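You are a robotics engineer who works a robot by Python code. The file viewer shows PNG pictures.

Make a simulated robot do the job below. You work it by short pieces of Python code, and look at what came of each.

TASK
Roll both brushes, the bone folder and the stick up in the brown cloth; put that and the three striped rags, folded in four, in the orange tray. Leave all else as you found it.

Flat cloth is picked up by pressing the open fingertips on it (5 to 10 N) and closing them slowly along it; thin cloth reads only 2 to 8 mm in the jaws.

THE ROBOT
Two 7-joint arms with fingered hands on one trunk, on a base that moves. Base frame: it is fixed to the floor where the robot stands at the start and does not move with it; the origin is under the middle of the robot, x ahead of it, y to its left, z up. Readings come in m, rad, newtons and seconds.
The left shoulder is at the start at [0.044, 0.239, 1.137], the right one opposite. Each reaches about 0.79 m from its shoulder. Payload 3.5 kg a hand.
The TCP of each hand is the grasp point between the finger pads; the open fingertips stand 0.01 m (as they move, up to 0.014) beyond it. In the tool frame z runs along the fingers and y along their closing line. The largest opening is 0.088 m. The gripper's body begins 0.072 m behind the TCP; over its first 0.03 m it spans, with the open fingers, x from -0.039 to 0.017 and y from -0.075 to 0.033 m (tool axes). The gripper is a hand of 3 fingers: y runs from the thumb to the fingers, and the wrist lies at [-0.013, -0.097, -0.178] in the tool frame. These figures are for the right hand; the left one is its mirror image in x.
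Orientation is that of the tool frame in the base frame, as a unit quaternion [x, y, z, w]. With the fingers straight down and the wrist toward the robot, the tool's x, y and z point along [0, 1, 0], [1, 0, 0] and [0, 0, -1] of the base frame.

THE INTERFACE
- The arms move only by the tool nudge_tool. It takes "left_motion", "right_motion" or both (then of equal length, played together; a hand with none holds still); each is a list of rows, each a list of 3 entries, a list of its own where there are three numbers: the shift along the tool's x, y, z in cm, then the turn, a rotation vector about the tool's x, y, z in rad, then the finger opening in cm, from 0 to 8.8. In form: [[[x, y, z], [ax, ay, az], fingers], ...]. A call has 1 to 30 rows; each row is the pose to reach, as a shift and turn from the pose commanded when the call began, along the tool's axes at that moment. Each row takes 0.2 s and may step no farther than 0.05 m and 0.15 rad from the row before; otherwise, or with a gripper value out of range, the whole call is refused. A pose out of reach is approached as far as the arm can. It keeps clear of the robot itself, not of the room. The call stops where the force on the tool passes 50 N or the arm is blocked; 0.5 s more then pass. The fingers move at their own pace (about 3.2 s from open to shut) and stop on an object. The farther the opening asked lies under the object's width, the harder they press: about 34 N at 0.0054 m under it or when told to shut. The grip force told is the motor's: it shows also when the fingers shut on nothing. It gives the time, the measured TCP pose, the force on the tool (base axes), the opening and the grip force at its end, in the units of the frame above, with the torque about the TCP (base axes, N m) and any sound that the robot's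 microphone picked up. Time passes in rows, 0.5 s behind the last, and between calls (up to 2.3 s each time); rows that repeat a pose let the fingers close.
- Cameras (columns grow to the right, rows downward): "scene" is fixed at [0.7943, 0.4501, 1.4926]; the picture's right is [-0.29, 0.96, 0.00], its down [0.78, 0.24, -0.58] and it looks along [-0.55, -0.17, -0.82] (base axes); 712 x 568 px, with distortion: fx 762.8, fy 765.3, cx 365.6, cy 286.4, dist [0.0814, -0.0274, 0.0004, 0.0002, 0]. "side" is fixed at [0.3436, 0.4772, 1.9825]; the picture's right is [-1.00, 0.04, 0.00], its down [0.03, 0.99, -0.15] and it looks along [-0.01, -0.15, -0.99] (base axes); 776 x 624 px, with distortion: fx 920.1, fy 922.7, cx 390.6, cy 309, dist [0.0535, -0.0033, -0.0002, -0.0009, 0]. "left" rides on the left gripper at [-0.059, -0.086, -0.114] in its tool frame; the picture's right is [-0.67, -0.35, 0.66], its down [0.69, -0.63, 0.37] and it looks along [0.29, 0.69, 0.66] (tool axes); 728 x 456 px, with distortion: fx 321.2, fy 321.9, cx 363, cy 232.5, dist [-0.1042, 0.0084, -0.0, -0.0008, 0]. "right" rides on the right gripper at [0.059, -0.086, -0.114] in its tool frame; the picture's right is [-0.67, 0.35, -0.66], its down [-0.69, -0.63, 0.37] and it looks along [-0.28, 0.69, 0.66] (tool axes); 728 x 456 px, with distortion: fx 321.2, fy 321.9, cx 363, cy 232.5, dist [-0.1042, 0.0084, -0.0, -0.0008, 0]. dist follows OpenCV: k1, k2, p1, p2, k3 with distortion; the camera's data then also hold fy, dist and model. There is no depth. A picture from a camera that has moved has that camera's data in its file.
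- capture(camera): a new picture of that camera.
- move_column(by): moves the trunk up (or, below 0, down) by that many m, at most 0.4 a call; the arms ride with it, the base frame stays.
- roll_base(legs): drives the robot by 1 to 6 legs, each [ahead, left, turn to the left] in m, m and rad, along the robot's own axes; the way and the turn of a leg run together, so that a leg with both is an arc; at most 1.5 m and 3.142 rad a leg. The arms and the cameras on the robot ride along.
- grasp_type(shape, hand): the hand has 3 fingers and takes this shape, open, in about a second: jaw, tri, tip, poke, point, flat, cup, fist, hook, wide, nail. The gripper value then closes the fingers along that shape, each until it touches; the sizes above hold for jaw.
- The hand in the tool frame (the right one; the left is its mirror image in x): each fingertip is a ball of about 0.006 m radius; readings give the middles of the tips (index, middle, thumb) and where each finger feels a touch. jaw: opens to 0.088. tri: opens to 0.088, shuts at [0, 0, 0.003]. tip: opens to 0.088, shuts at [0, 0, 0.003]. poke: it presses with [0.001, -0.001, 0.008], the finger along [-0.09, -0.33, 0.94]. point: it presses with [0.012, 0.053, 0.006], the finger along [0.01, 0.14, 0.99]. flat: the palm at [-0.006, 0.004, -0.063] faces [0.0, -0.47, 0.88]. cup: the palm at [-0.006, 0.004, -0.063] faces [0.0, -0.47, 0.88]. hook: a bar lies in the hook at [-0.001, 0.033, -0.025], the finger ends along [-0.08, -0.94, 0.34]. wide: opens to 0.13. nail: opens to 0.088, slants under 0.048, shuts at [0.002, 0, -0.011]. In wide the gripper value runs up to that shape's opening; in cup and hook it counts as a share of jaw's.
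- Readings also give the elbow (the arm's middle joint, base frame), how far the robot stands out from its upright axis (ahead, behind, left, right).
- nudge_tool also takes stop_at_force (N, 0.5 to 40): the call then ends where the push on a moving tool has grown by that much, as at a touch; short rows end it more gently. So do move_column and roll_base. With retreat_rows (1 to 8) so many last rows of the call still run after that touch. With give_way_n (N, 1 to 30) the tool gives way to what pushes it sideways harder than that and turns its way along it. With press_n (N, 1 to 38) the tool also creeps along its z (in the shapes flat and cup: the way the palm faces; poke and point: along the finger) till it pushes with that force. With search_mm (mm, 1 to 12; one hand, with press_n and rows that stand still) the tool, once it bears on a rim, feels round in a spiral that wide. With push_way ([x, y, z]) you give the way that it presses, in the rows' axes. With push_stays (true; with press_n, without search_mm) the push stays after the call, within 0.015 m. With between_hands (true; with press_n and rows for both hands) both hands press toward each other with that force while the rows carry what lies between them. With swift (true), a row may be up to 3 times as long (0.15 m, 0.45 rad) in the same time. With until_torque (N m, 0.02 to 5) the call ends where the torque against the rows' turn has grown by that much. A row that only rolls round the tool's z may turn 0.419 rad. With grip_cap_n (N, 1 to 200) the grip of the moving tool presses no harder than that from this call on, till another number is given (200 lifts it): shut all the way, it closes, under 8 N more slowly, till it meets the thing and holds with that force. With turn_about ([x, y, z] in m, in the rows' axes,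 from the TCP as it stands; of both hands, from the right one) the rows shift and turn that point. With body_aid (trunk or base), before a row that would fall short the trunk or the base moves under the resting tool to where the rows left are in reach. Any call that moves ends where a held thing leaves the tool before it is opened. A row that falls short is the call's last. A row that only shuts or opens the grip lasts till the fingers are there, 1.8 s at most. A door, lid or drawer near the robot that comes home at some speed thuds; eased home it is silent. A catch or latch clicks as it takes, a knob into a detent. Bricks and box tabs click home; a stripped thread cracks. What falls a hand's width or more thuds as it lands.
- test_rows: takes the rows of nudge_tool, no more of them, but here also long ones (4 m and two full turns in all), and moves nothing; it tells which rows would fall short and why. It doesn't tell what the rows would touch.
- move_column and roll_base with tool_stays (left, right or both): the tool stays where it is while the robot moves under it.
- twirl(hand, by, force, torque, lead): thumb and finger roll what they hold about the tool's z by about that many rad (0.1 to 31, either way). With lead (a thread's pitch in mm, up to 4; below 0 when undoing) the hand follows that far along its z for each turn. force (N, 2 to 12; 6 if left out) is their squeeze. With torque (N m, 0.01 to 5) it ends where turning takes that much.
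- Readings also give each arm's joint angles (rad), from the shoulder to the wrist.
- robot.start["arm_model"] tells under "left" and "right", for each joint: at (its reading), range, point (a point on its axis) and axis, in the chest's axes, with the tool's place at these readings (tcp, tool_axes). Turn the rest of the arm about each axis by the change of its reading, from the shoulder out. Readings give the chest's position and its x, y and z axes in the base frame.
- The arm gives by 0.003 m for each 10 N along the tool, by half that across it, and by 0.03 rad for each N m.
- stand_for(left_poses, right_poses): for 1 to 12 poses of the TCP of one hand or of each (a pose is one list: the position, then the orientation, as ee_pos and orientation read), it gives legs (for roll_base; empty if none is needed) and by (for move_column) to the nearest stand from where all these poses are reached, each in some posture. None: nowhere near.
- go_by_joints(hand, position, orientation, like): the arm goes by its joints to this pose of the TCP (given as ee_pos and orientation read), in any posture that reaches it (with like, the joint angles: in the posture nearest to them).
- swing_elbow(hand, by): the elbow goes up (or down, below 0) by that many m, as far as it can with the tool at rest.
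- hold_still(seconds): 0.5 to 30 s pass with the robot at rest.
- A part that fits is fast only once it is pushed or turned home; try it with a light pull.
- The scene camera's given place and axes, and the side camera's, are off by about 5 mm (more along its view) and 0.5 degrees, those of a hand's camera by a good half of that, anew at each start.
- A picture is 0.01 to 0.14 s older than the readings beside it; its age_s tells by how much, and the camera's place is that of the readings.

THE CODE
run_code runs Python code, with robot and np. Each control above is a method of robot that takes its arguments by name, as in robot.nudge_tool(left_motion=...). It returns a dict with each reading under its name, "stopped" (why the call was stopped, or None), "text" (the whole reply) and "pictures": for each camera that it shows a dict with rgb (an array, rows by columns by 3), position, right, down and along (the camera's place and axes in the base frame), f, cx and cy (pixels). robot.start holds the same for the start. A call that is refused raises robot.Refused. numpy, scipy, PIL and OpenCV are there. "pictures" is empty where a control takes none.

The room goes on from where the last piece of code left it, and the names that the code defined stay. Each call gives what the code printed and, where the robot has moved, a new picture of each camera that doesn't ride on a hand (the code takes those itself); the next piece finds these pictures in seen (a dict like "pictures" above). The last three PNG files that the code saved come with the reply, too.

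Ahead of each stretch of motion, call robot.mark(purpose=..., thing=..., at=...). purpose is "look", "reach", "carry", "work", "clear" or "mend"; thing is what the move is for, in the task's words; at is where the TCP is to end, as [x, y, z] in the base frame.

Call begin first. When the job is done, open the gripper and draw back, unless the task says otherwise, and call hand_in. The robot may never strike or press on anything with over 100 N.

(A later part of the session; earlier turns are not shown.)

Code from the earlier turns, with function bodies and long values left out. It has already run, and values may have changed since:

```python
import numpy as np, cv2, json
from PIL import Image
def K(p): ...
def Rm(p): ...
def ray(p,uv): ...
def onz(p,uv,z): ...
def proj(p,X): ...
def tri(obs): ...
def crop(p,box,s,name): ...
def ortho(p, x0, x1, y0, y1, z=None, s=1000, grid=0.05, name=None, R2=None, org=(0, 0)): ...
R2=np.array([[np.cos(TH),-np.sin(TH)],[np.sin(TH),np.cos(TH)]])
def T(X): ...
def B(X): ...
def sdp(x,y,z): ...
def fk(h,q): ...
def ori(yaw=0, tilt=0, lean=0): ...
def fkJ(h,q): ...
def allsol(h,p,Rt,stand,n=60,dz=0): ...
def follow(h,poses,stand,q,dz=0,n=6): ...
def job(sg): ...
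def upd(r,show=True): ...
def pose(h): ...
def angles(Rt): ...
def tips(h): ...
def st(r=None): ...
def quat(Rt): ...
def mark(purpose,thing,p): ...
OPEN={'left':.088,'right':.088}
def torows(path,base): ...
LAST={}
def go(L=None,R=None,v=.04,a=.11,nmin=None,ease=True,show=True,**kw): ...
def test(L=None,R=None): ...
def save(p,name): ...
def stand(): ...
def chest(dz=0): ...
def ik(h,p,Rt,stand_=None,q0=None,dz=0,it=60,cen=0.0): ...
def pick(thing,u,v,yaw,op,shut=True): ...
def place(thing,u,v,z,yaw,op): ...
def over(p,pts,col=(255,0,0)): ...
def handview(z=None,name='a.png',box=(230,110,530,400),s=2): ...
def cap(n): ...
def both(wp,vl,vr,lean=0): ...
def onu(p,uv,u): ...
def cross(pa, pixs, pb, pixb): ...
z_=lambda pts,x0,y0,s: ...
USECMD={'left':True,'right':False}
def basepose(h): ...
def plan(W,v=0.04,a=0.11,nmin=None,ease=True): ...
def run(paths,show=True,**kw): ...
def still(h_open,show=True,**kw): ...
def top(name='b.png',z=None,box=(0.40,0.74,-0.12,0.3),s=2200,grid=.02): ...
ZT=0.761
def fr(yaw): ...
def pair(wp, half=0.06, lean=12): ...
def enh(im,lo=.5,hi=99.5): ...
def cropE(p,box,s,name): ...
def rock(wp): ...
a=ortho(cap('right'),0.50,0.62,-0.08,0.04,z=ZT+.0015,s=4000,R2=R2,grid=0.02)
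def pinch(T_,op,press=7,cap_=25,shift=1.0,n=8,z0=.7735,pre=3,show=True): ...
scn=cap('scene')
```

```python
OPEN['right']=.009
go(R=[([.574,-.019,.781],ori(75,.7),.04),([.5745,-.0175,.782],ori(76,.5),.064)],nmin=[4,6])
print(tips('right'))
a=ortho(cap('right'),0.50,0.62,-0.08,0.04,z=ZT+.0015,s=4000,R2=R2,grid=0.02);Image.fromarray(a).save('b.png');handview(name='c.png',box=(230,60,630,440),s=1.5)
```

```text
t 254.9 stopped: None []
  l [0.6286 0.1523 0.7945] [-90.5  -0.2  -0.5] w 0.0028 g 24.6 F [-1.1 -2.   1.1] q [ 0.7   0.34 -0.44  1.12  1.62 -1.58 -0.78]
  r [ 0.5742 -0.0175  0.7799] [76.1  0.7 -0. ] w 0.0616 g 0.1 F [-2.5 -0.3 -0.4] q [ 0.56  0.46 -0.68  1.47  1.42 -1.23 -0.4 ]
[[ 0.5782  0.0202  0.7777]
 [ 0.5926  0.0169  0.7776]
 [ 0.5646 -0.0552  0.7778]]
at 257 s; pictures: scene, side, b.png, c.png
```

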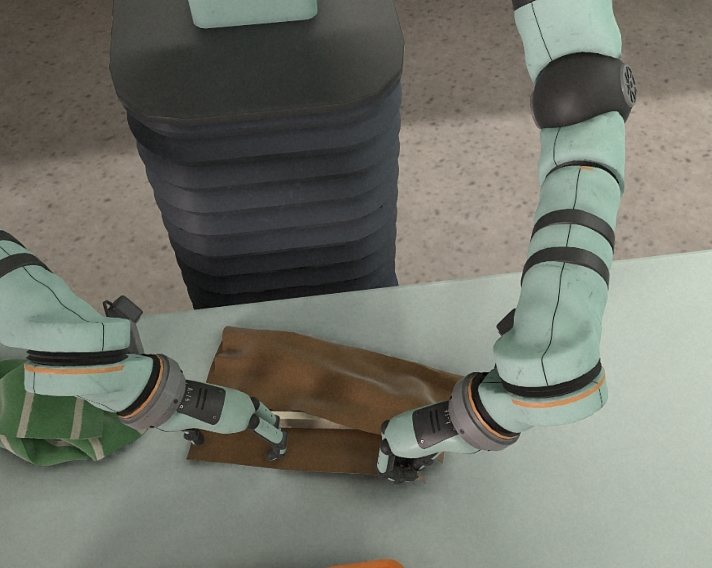

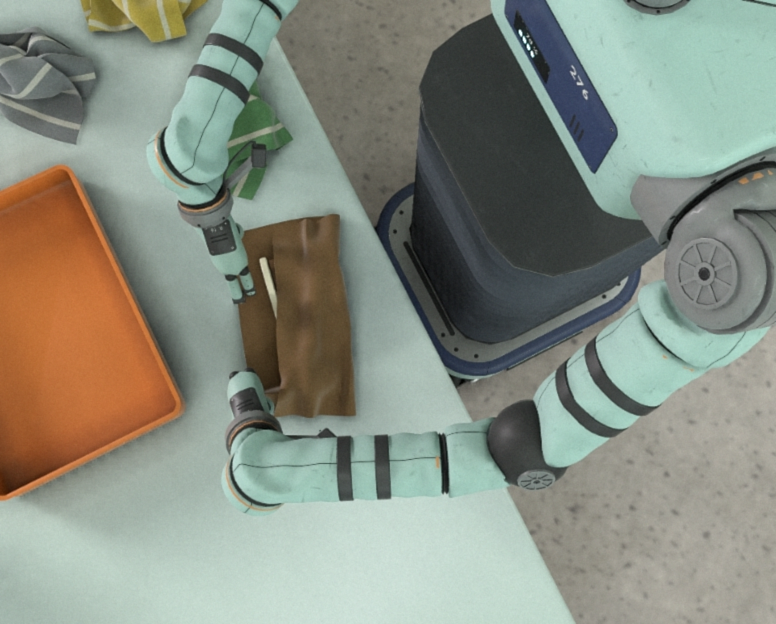

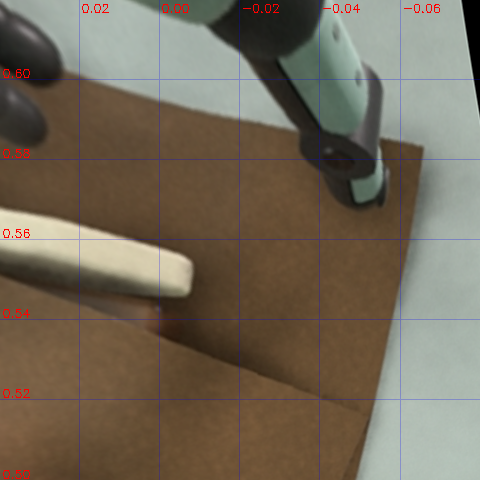

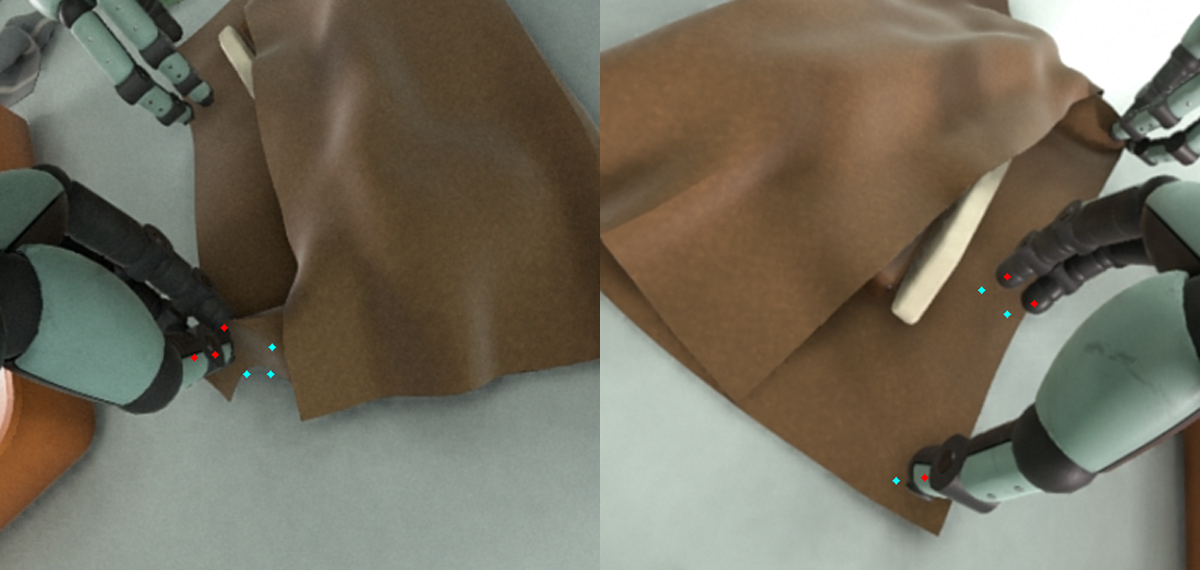

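```python
go(R=[([.577,-.020,.7725],ori(76,.7),.064)],nmin=2,v=.012,show=False)
still({'right':[.064]*5},press_n=7);print(tips('right'))
still({'right':list(np.linspace(.058,0,10))+[0]},grip_cap_n=25)
pr_=cap('right');pl_=cap('left');scn=cap('scene')
cropE(scn,(165,325,475,525),3.6,'a.png');handview(name='c.png',box=(230,60,630,440),s=1.5);print(tips('right'))
```

```text
t 262.6 stopped: None []
  l [0.628  0.1523 0.7947] [-90.5  -0.2  -0.5] w 0.0028 g 25.2 F [-1.1 -2.   1.1] q [ 0.7   0.34 -0.44  1.12  1.62 -1.57 -0.78]
  r [ 0.577  -0.0196  0.769 ] [76.1  0.7  0.1] w 0.0616 g 0.2 F [ 0.2 -0.6  6.8] q [ 0.56  0.44 -0.68  1.42  1.42 -1.21 -0.45]
[[ 0.5809  0.018   0.7667]
 [ 0.5944  0.0146  0.7663]
 [ 0.5674 -0.0573  0.7669]]
t 267.4 stopped: None []
  l [0.628  0.1522 0.7947] [-90.5  -0.2  -0.5] w 0.0028 g 24.9 F [-0.9 -3.   0.9] q [ 0.7   0.33 -0.44  1.12  1.62 -1.57 -0.78]
  r [ 0.5768 -0.0191  0.769 ] [76.1  0.7 -0. ] w 0.0053 g 25.1 F [-2.5  0.6  8.6] q [ 0.56  0.44 -0.68  1.42  1.42 -1.21 -0.45]
[[ 0.5729 -0.0106  0.766 ]
 [ 0.5868 -0.016   0.7675]
 [ 0.5755 -0.0207  0.7688]]
at 271 s; pictures: scene, side, a.png, c.png
```

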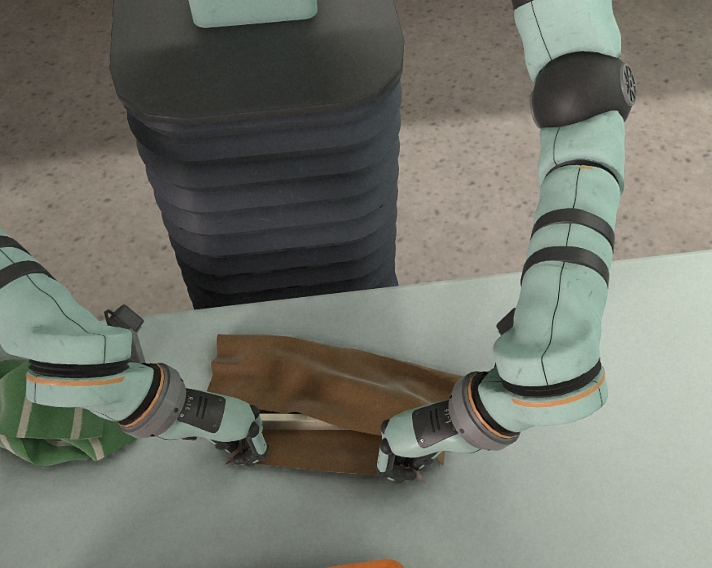

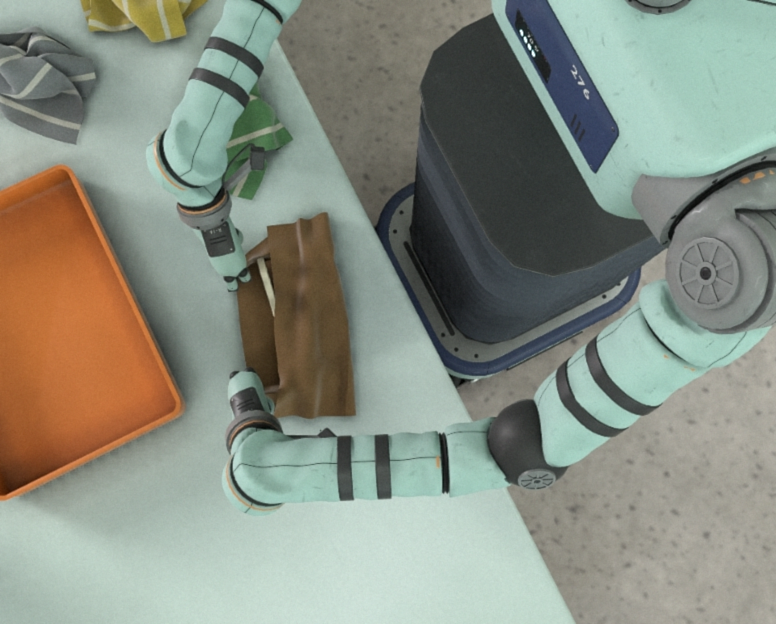

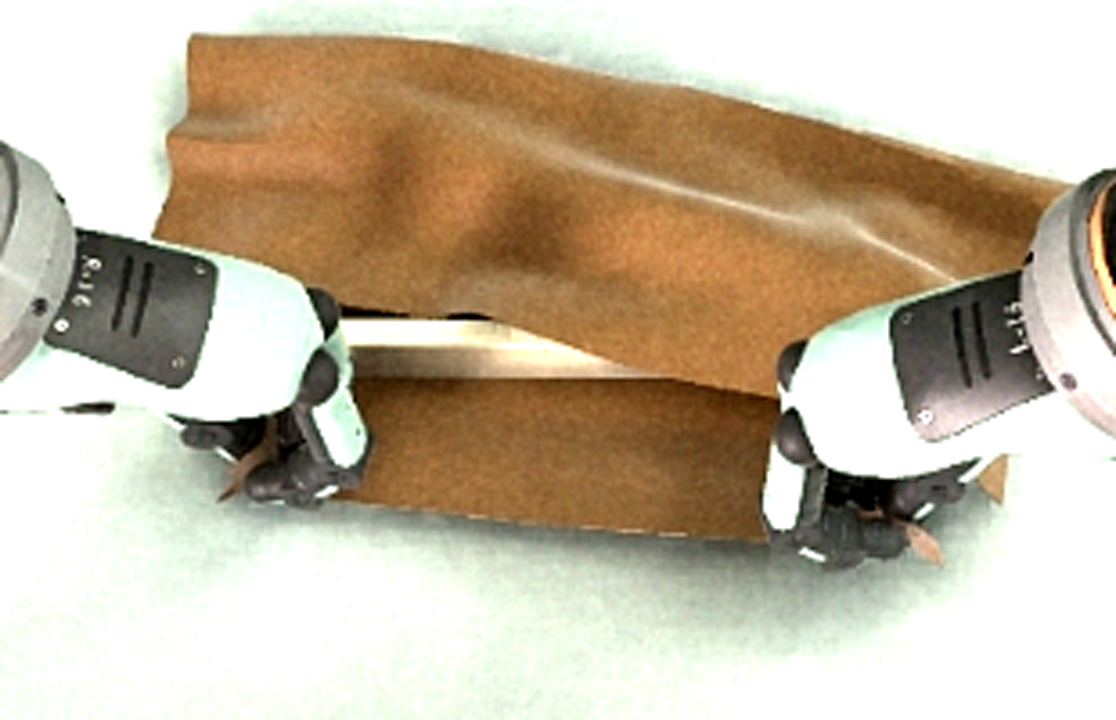

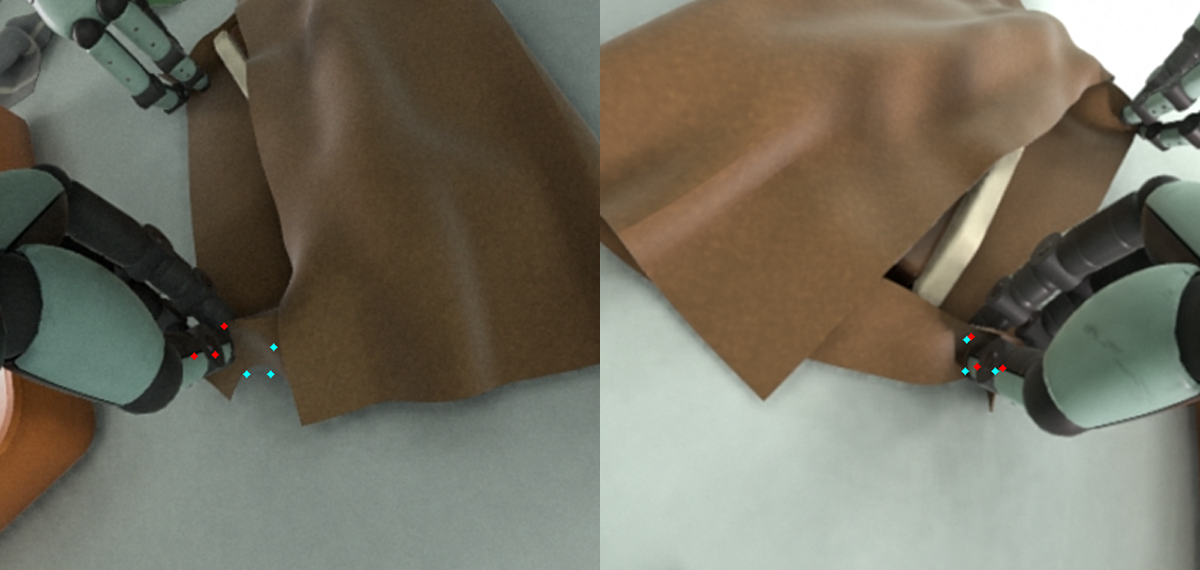

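```python
mark('work','brown cloth',[.56,.152,.838])
go(L=[([.628,.152,.795],ori(-90),0),([.630,.153,.796],ori(-90),0)],R=[([.584,-.020,.787],ori(79,1),0),([.628,-.022,.798],ori(90,1),0)],v=.014,show=False)
top('a.png')
go(L=[([.60,.153,.824],None,0),([.565,.153,.838],None,0)],R=[([.60,-.022,.826],None,0),([.565,-.022,.840],None,0)],v=.011)
handview(name='c.png',box=(230,0,630,400),s=1.5);top();
```

```text
t 276.9 stopped: None []
  l [0.5653 0.1524 0.8377] [-89.8   0.1   0.1] w 0.0028 g 24.7 F [ 0.7 -1.2 -0.3] q [ 0.55  0.47 -0.48  1.58  1.67 -1.66 -0.47]
  r [ 0.5657 -0.0229  0.8392] [89.6  0.9  0.3] w 0.0007 g 25.2 F [-0.7 -0.9  0.3] q [ 0.66  0.55 -0.7   1.57  1.68 -1.43 -0.45]
at 279 s; pictures: scene, side, a.png, c.png, b.png
```

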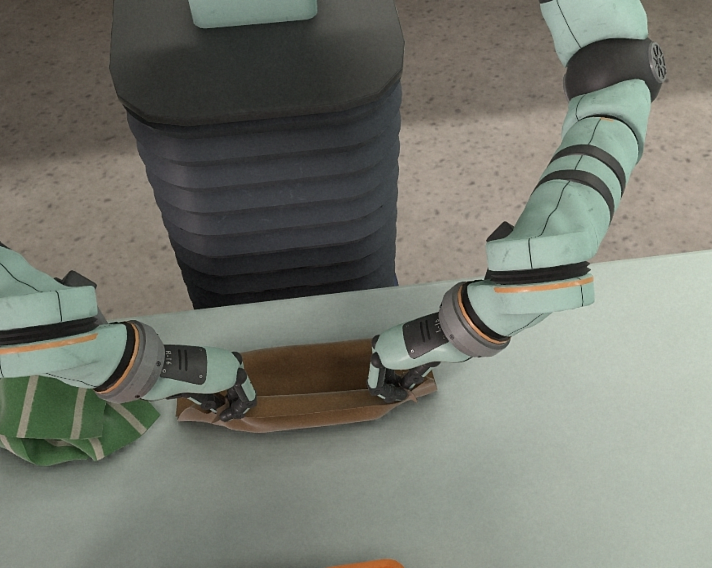

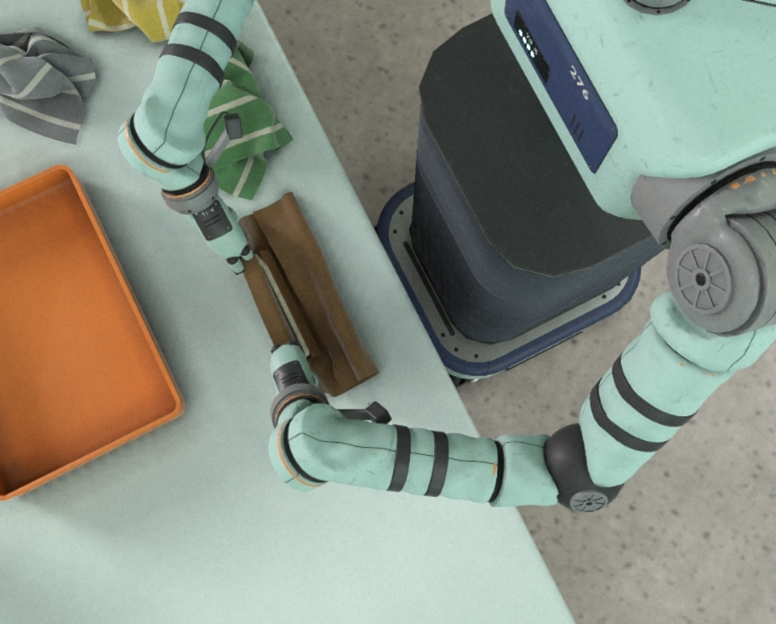

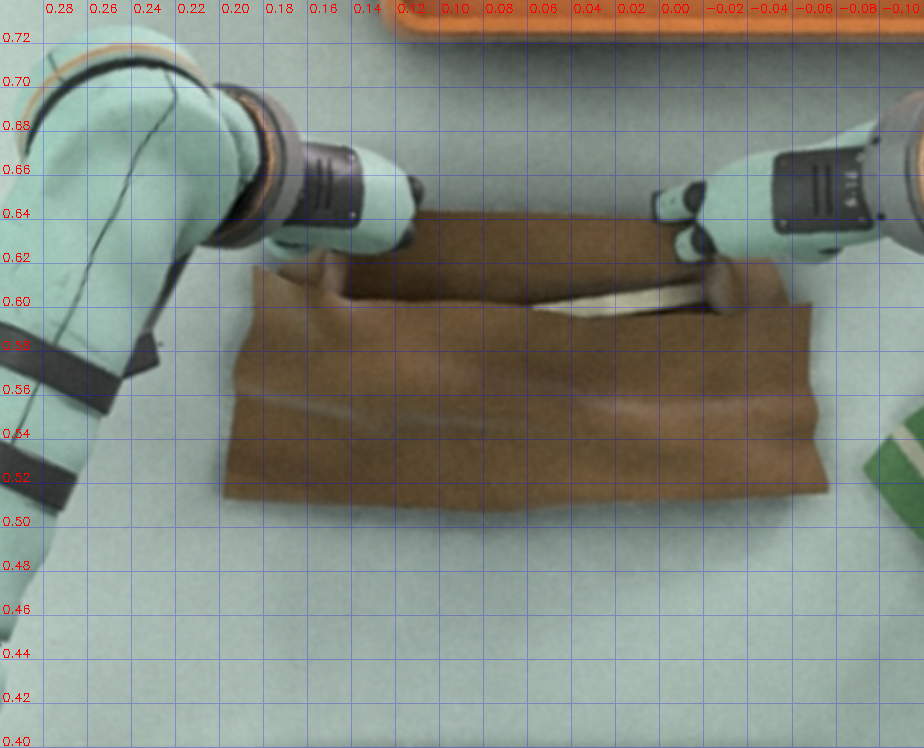

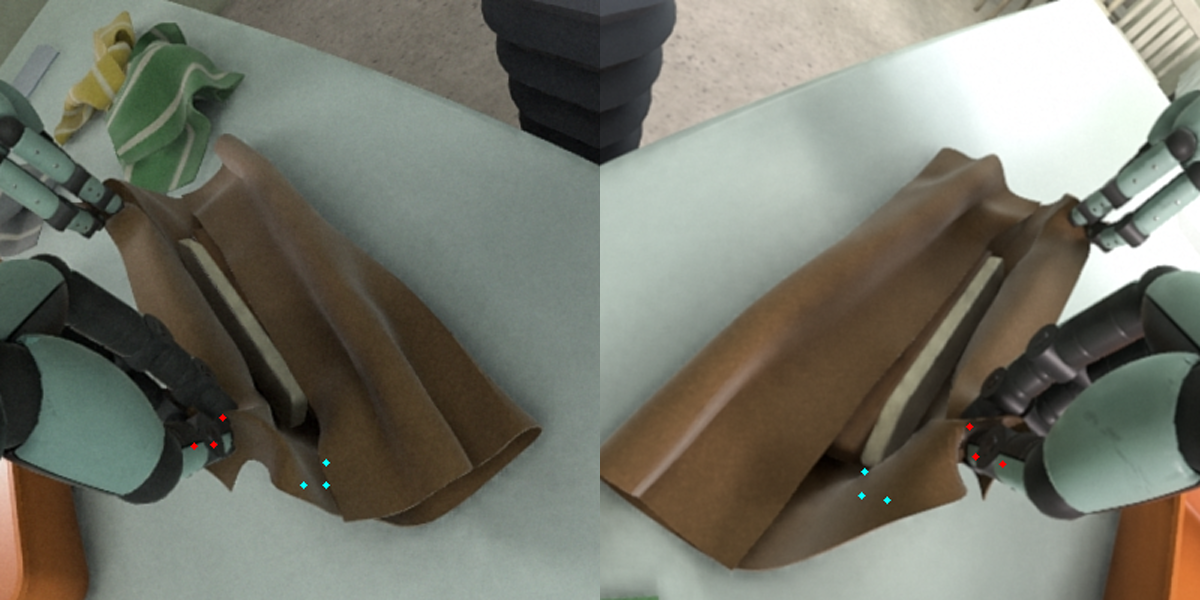

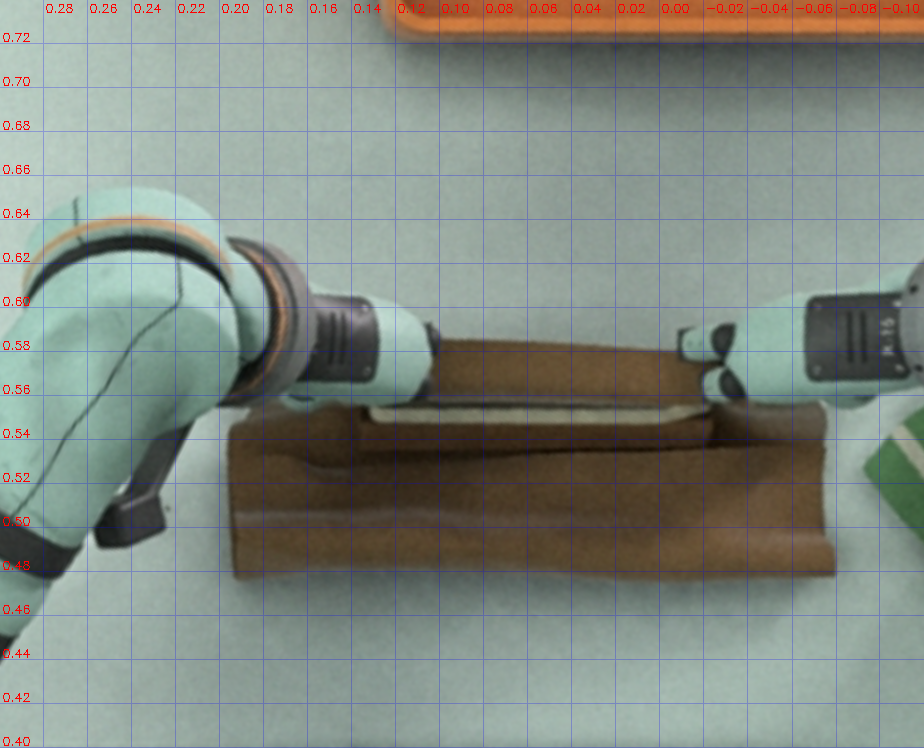

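```python
def tailpath(wp,vl=.153,vr=-.022,o=0):
    return dict(L=[([u,vl,z],ori(-90),o) for u,z in wp],R=[([u,vr,z],ori(90,1),o) for u,z in wp])
mark('work','brown cloth',[.56,.153,.789])
go(**tailpath([(.61,.818),(.683,.803)]),v=.018,show=False)
top('a.png')
go(**tailpath([(.655,.828),(.62,.826),(.598,.80),(.585,.7895),(.56,.7895)]),v=.013)
handview(name='c.png',box=(230,0,630,400),s=1.5);top();
```

```text
t 288.5 stopped: None []
  l [0.5596 0.1529 0.7895] [-90.    0.2  -0.1] w 0.0028 g 25.6 F [ 0.5 -2.5  1.6] q [ 0.49  0.41 -0.48  1.47  1.58 -1.58 -0.62]
  r [ 0.5606 -0.0221  0.7897] [90.2  0.9 -0.2] w 0.0007 g 24.8 F [-2.8 -0.   0.2] q [ 0.6   0.48 -0.7   1.45  1.62 -1.36 -0.6 ]
at 291 s; pictures: scene, side, a.png, c.png, b.png
```

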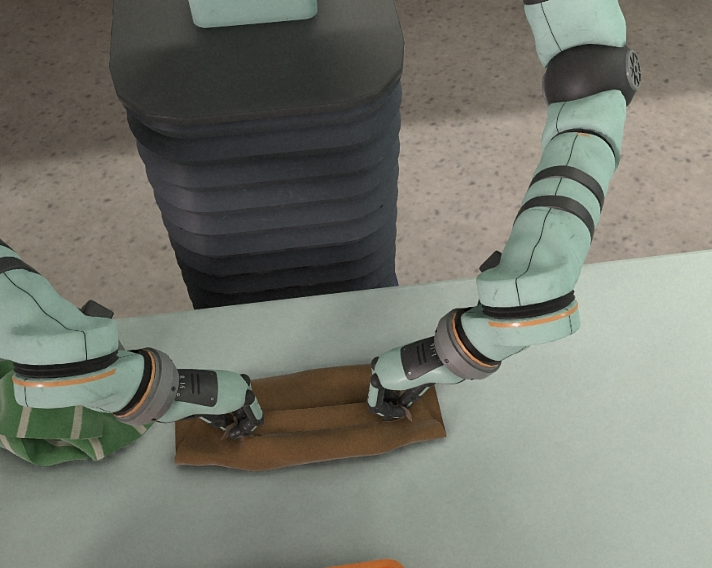

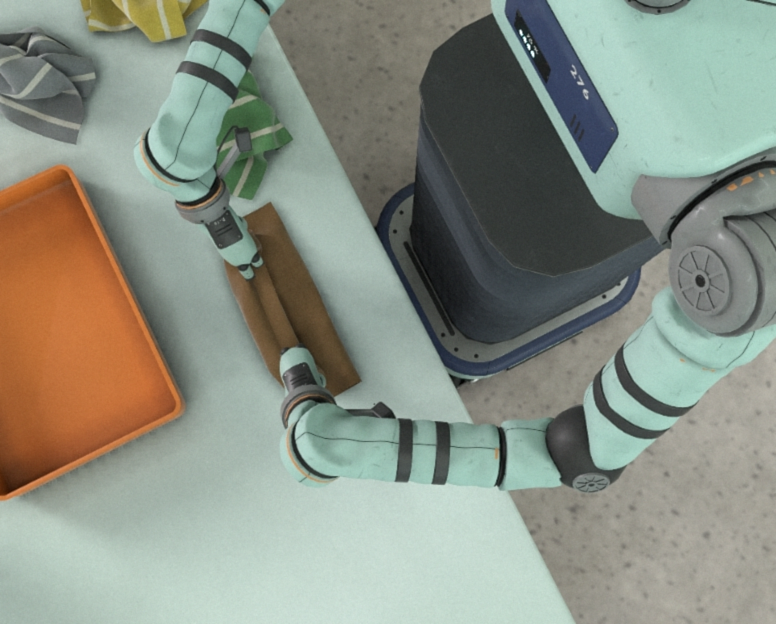

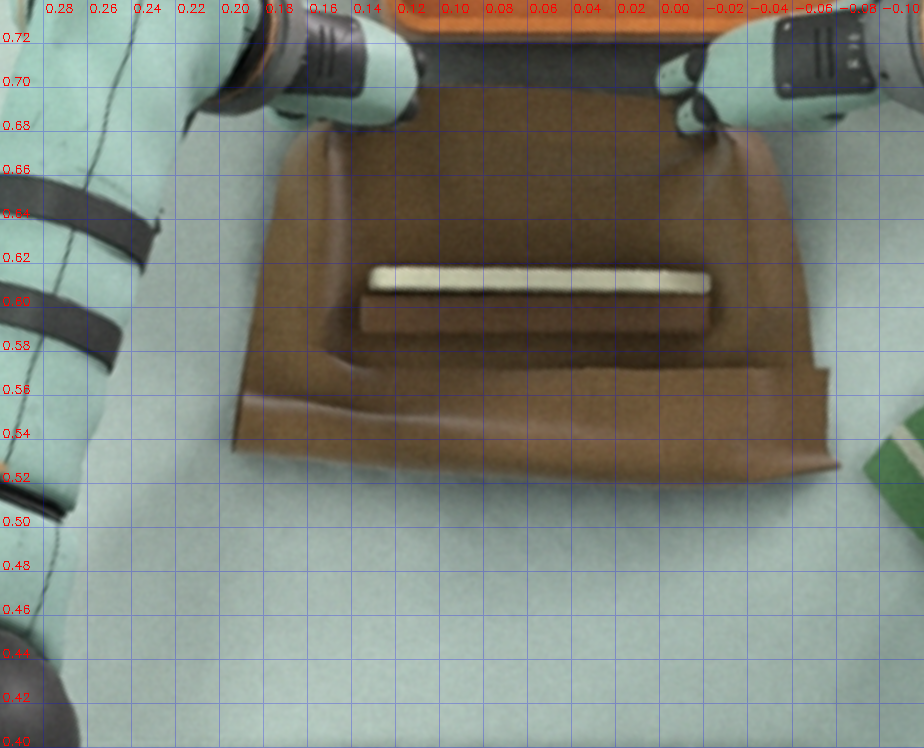

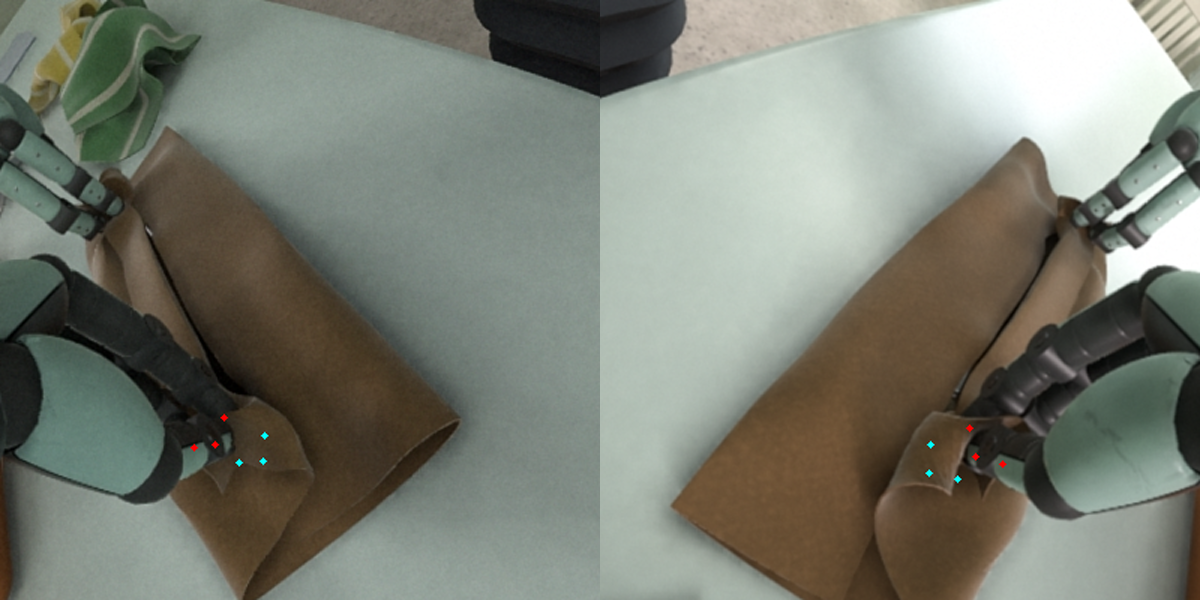

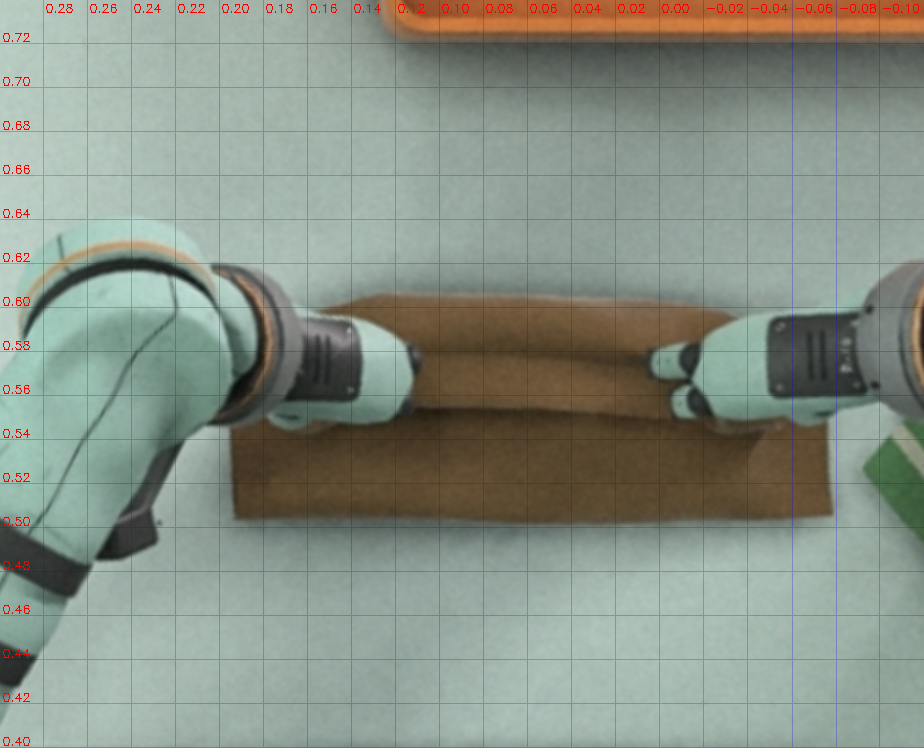

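```python
mark('work','brown cloth',[.47,.153,.775])
go(**tailpath([(.562,.805),(.54,.815),(.50,.815)]),v=.011)
handview(name='c.png',box=(230,0,630,400),s=1.5);top();cropE(cap('scene'),(165,305,475,485),3.8,'a.png')
```

```text
t 293.8 stopped: None []
  l [0.4993 0.1532 0.8149] [-90.    0.1   0.2] w 0.0028 g 25.1 F [ 1.3 -1.7 -0.2] q [ 0.36  0.49 -0.5   1.79  1.58 -1.63 -0.43]
  r [ 0.4994 -0.0209  0.8148] [90.   1.3  0. ] w 0.0007 g 24.9 F [ 0.  -0.9  2.4] q [ 0.49  0.59 -0.73  1.78  1.56 -1.36 -0.4 ]
at 297 s; pictures: scene, side, c.png, b.png, a.png
```

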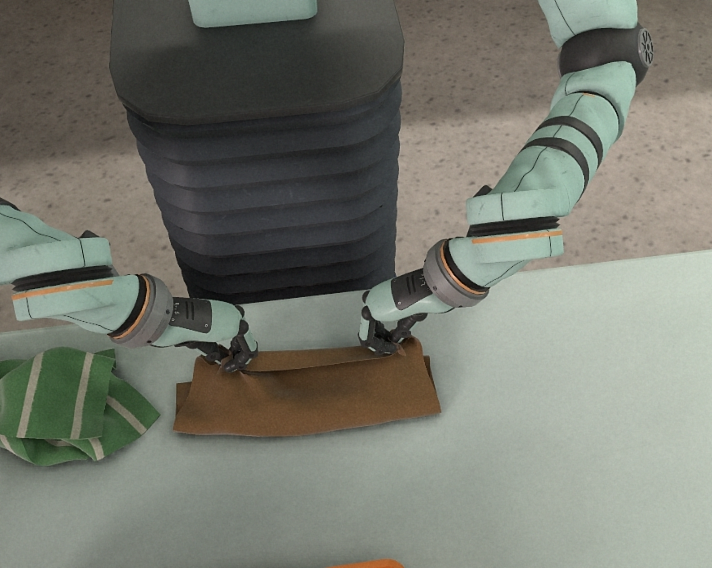

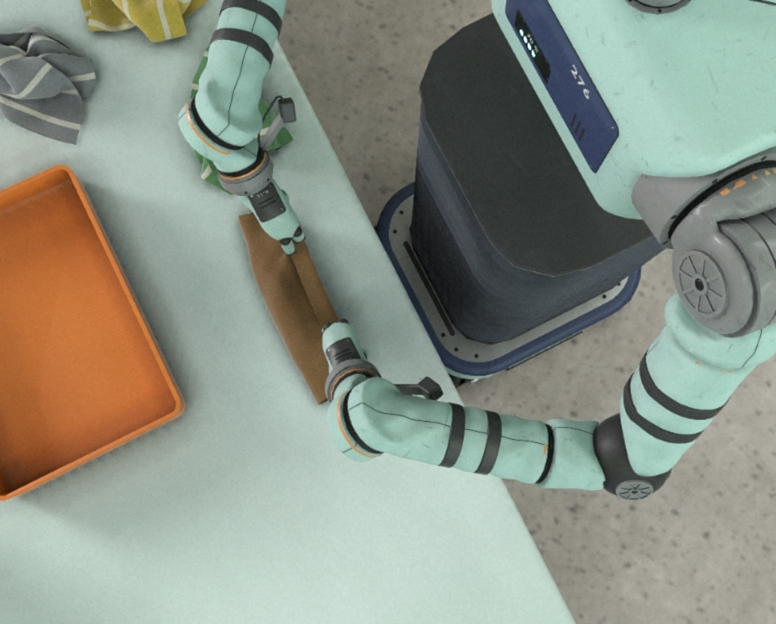

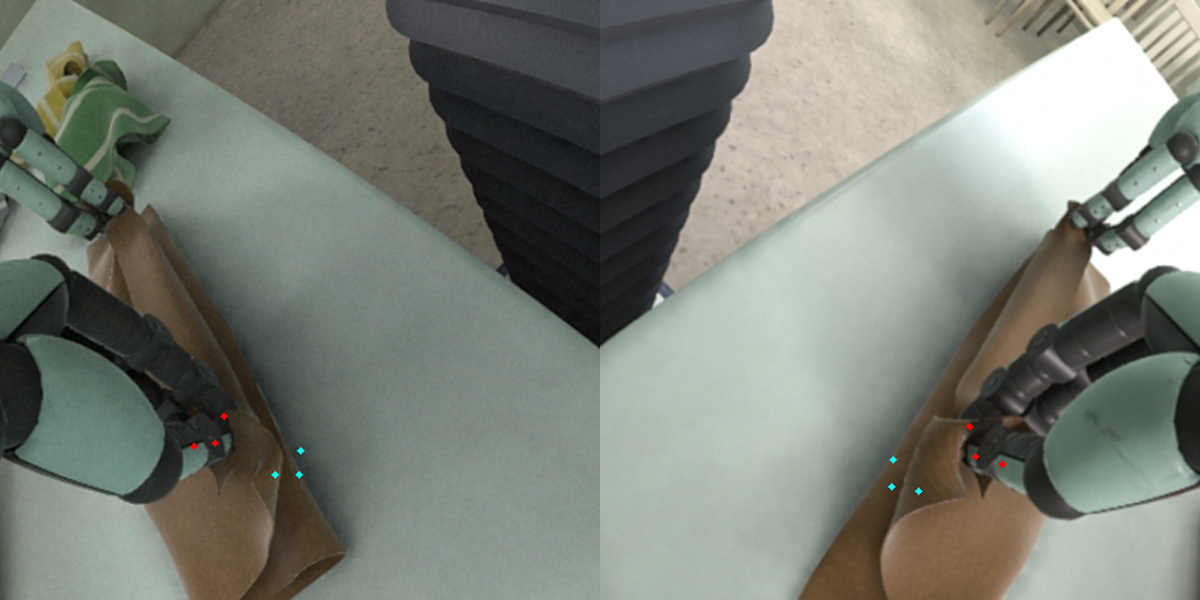

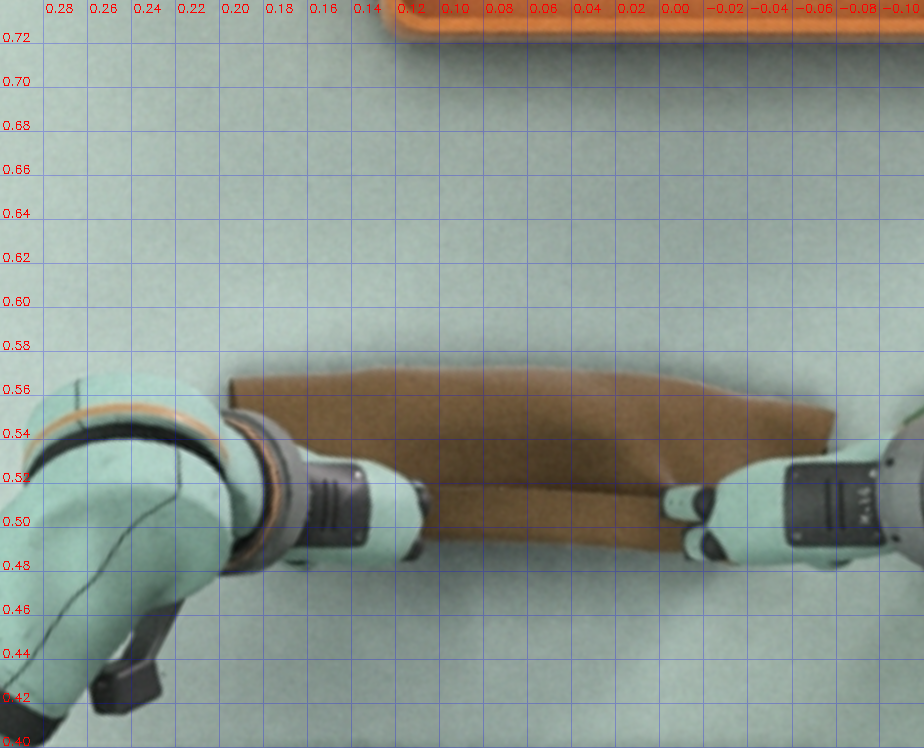

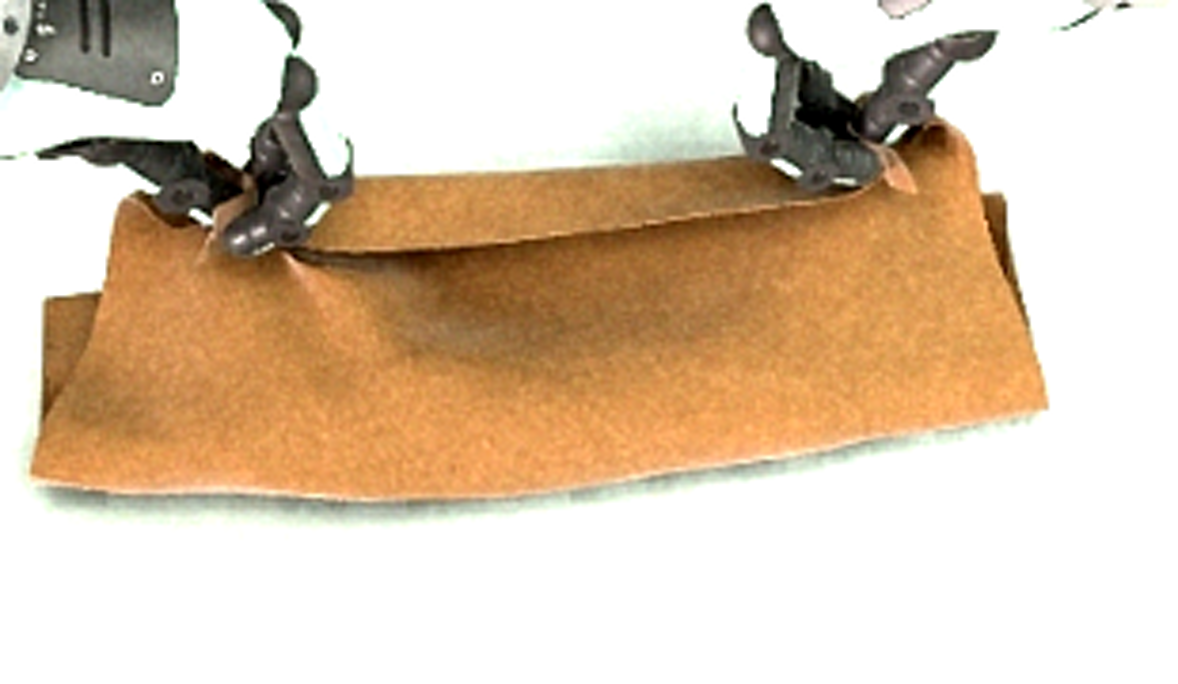

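```python
go(**tailpath([(.473,.810),(.467,.792),(.472,.776)]),v=.009)
handview(name='c.png',box=(230,0,630,400),s=1.5);top();cropE(cap('scene'),(165,305,475,485),3.8,'a.png')
```

```text
t 303.2 stopped: None []
  l [0.4725 0.1529 0.776 ] [-90.   -0.3  -0.3] w 0.0028 g 25.1 F [-0.4 -1.5  2.1] q [ 0.25  0.46 -0.51  1.78  1.47 -1.56 -0.53]
  r [ 0.4713 -0.0217  0.7801] [90.   1.   0.2] w 0.0007 g 25.3 F [-3.9 -1.2 11.3] q [ 0.39  0.57 -0.75  1.78  1.46 -1.31 -0.46]
at 304 s; pictures: scene, side, c.png, b.png, a.png
```

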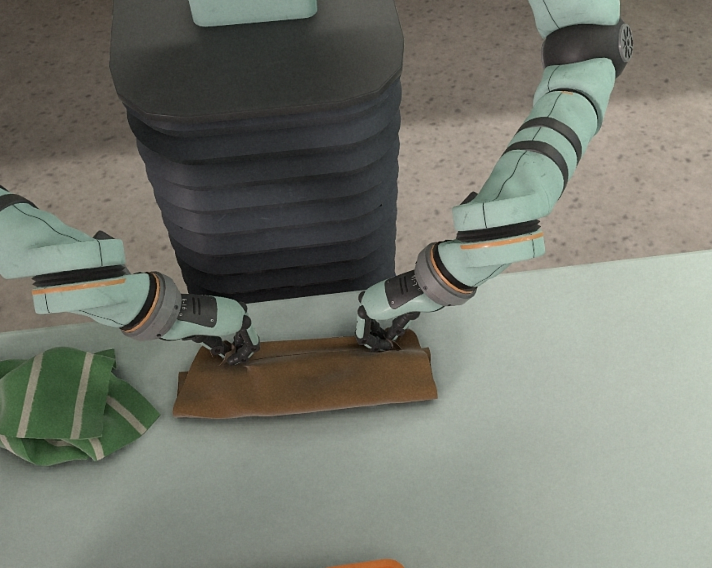

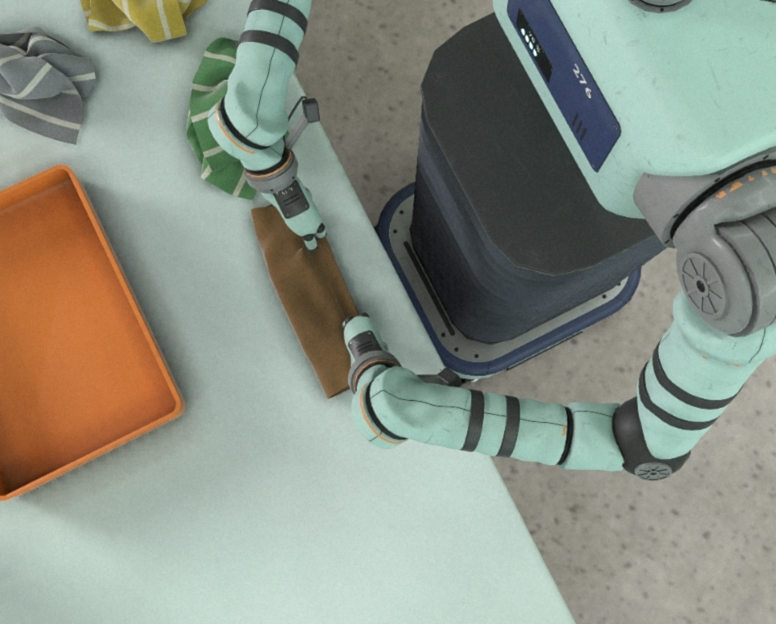

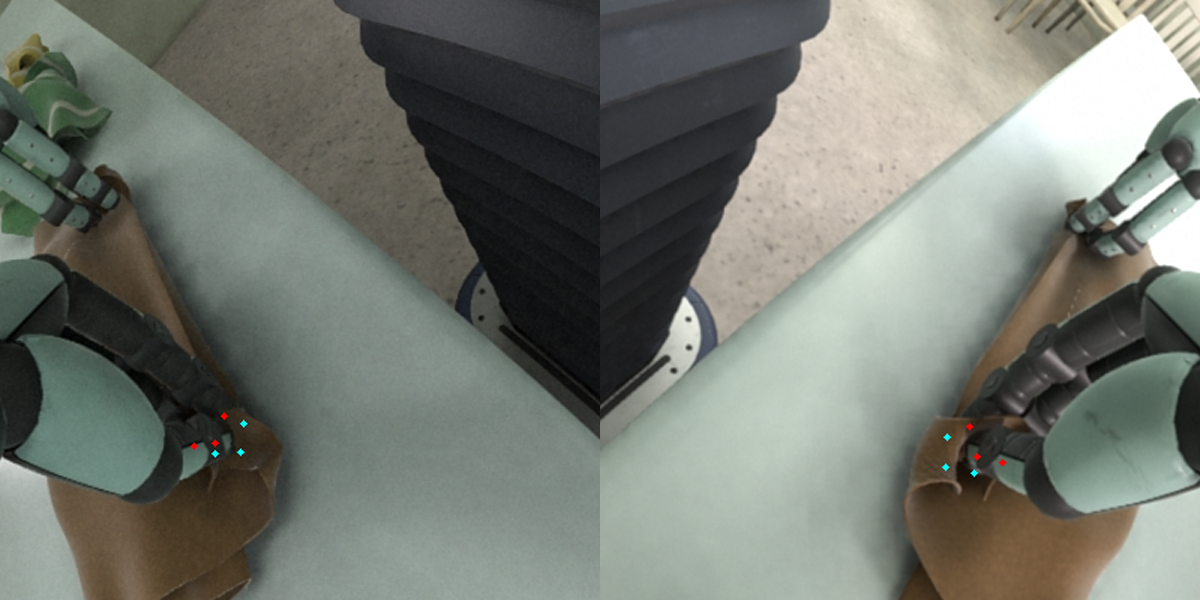

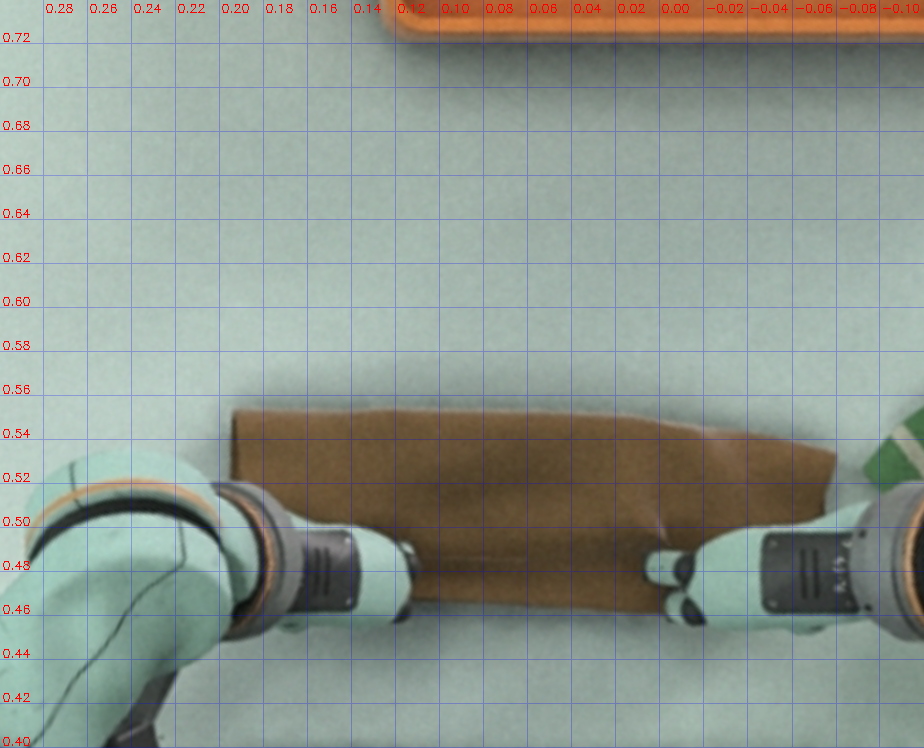

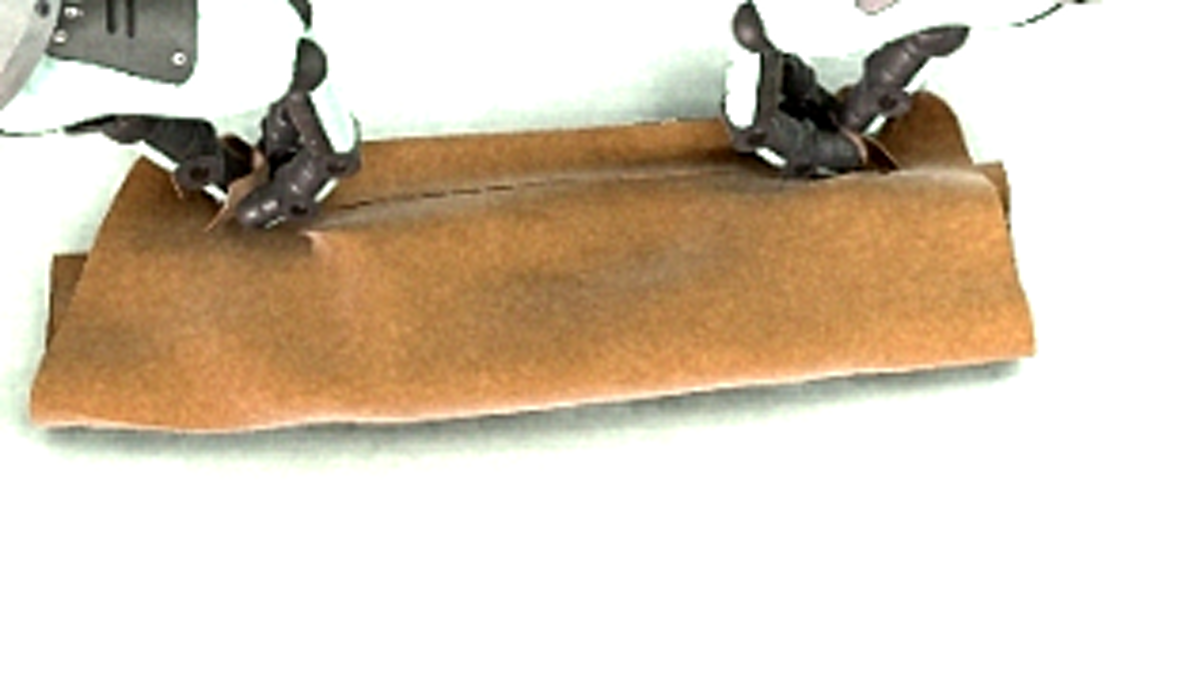

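```python
mark('clear','brown cloth',[.465,.16,.815])
go(L=[([.469,.153,.781],ori(-90),.025),([.462,.155,.787],None,.045),([.46,.16,.815],None,.06)],R=[([.468,-.022,.783],ori(90,1),.025),([.461,-.024,.788],None,.045),([.46,-.028,.815],None,.06)],nmin=[4,4,3])
handview(name='c.png',box=(230,0,630,400),s=1.5);top();cropE(cap('scene'),(165,305,475,485),3.8,'a.png')
```

```text
t 307.6 stopped: None []
  l [0.4607 0.1603 0.8148] [-90.    0.2  -0.2] w 0.0605 g 0.0 F [ 0.1 -1.6 -0.8] q [ 0.25  0.54 -0.51  1.93  1.54 -1.61 -0.4 ]
  r [ 0.4599 -0.0282  0.8157] [90.   1.   0.1] w 0.0584 g 0.0 F [-2.5  1.2  0.3] q [ 0.4   0.65 -0.75  1.93  1.5  -1.35 -0.33]
at 308 s; pictures: scene, side, c.png, b.png, a.png
```

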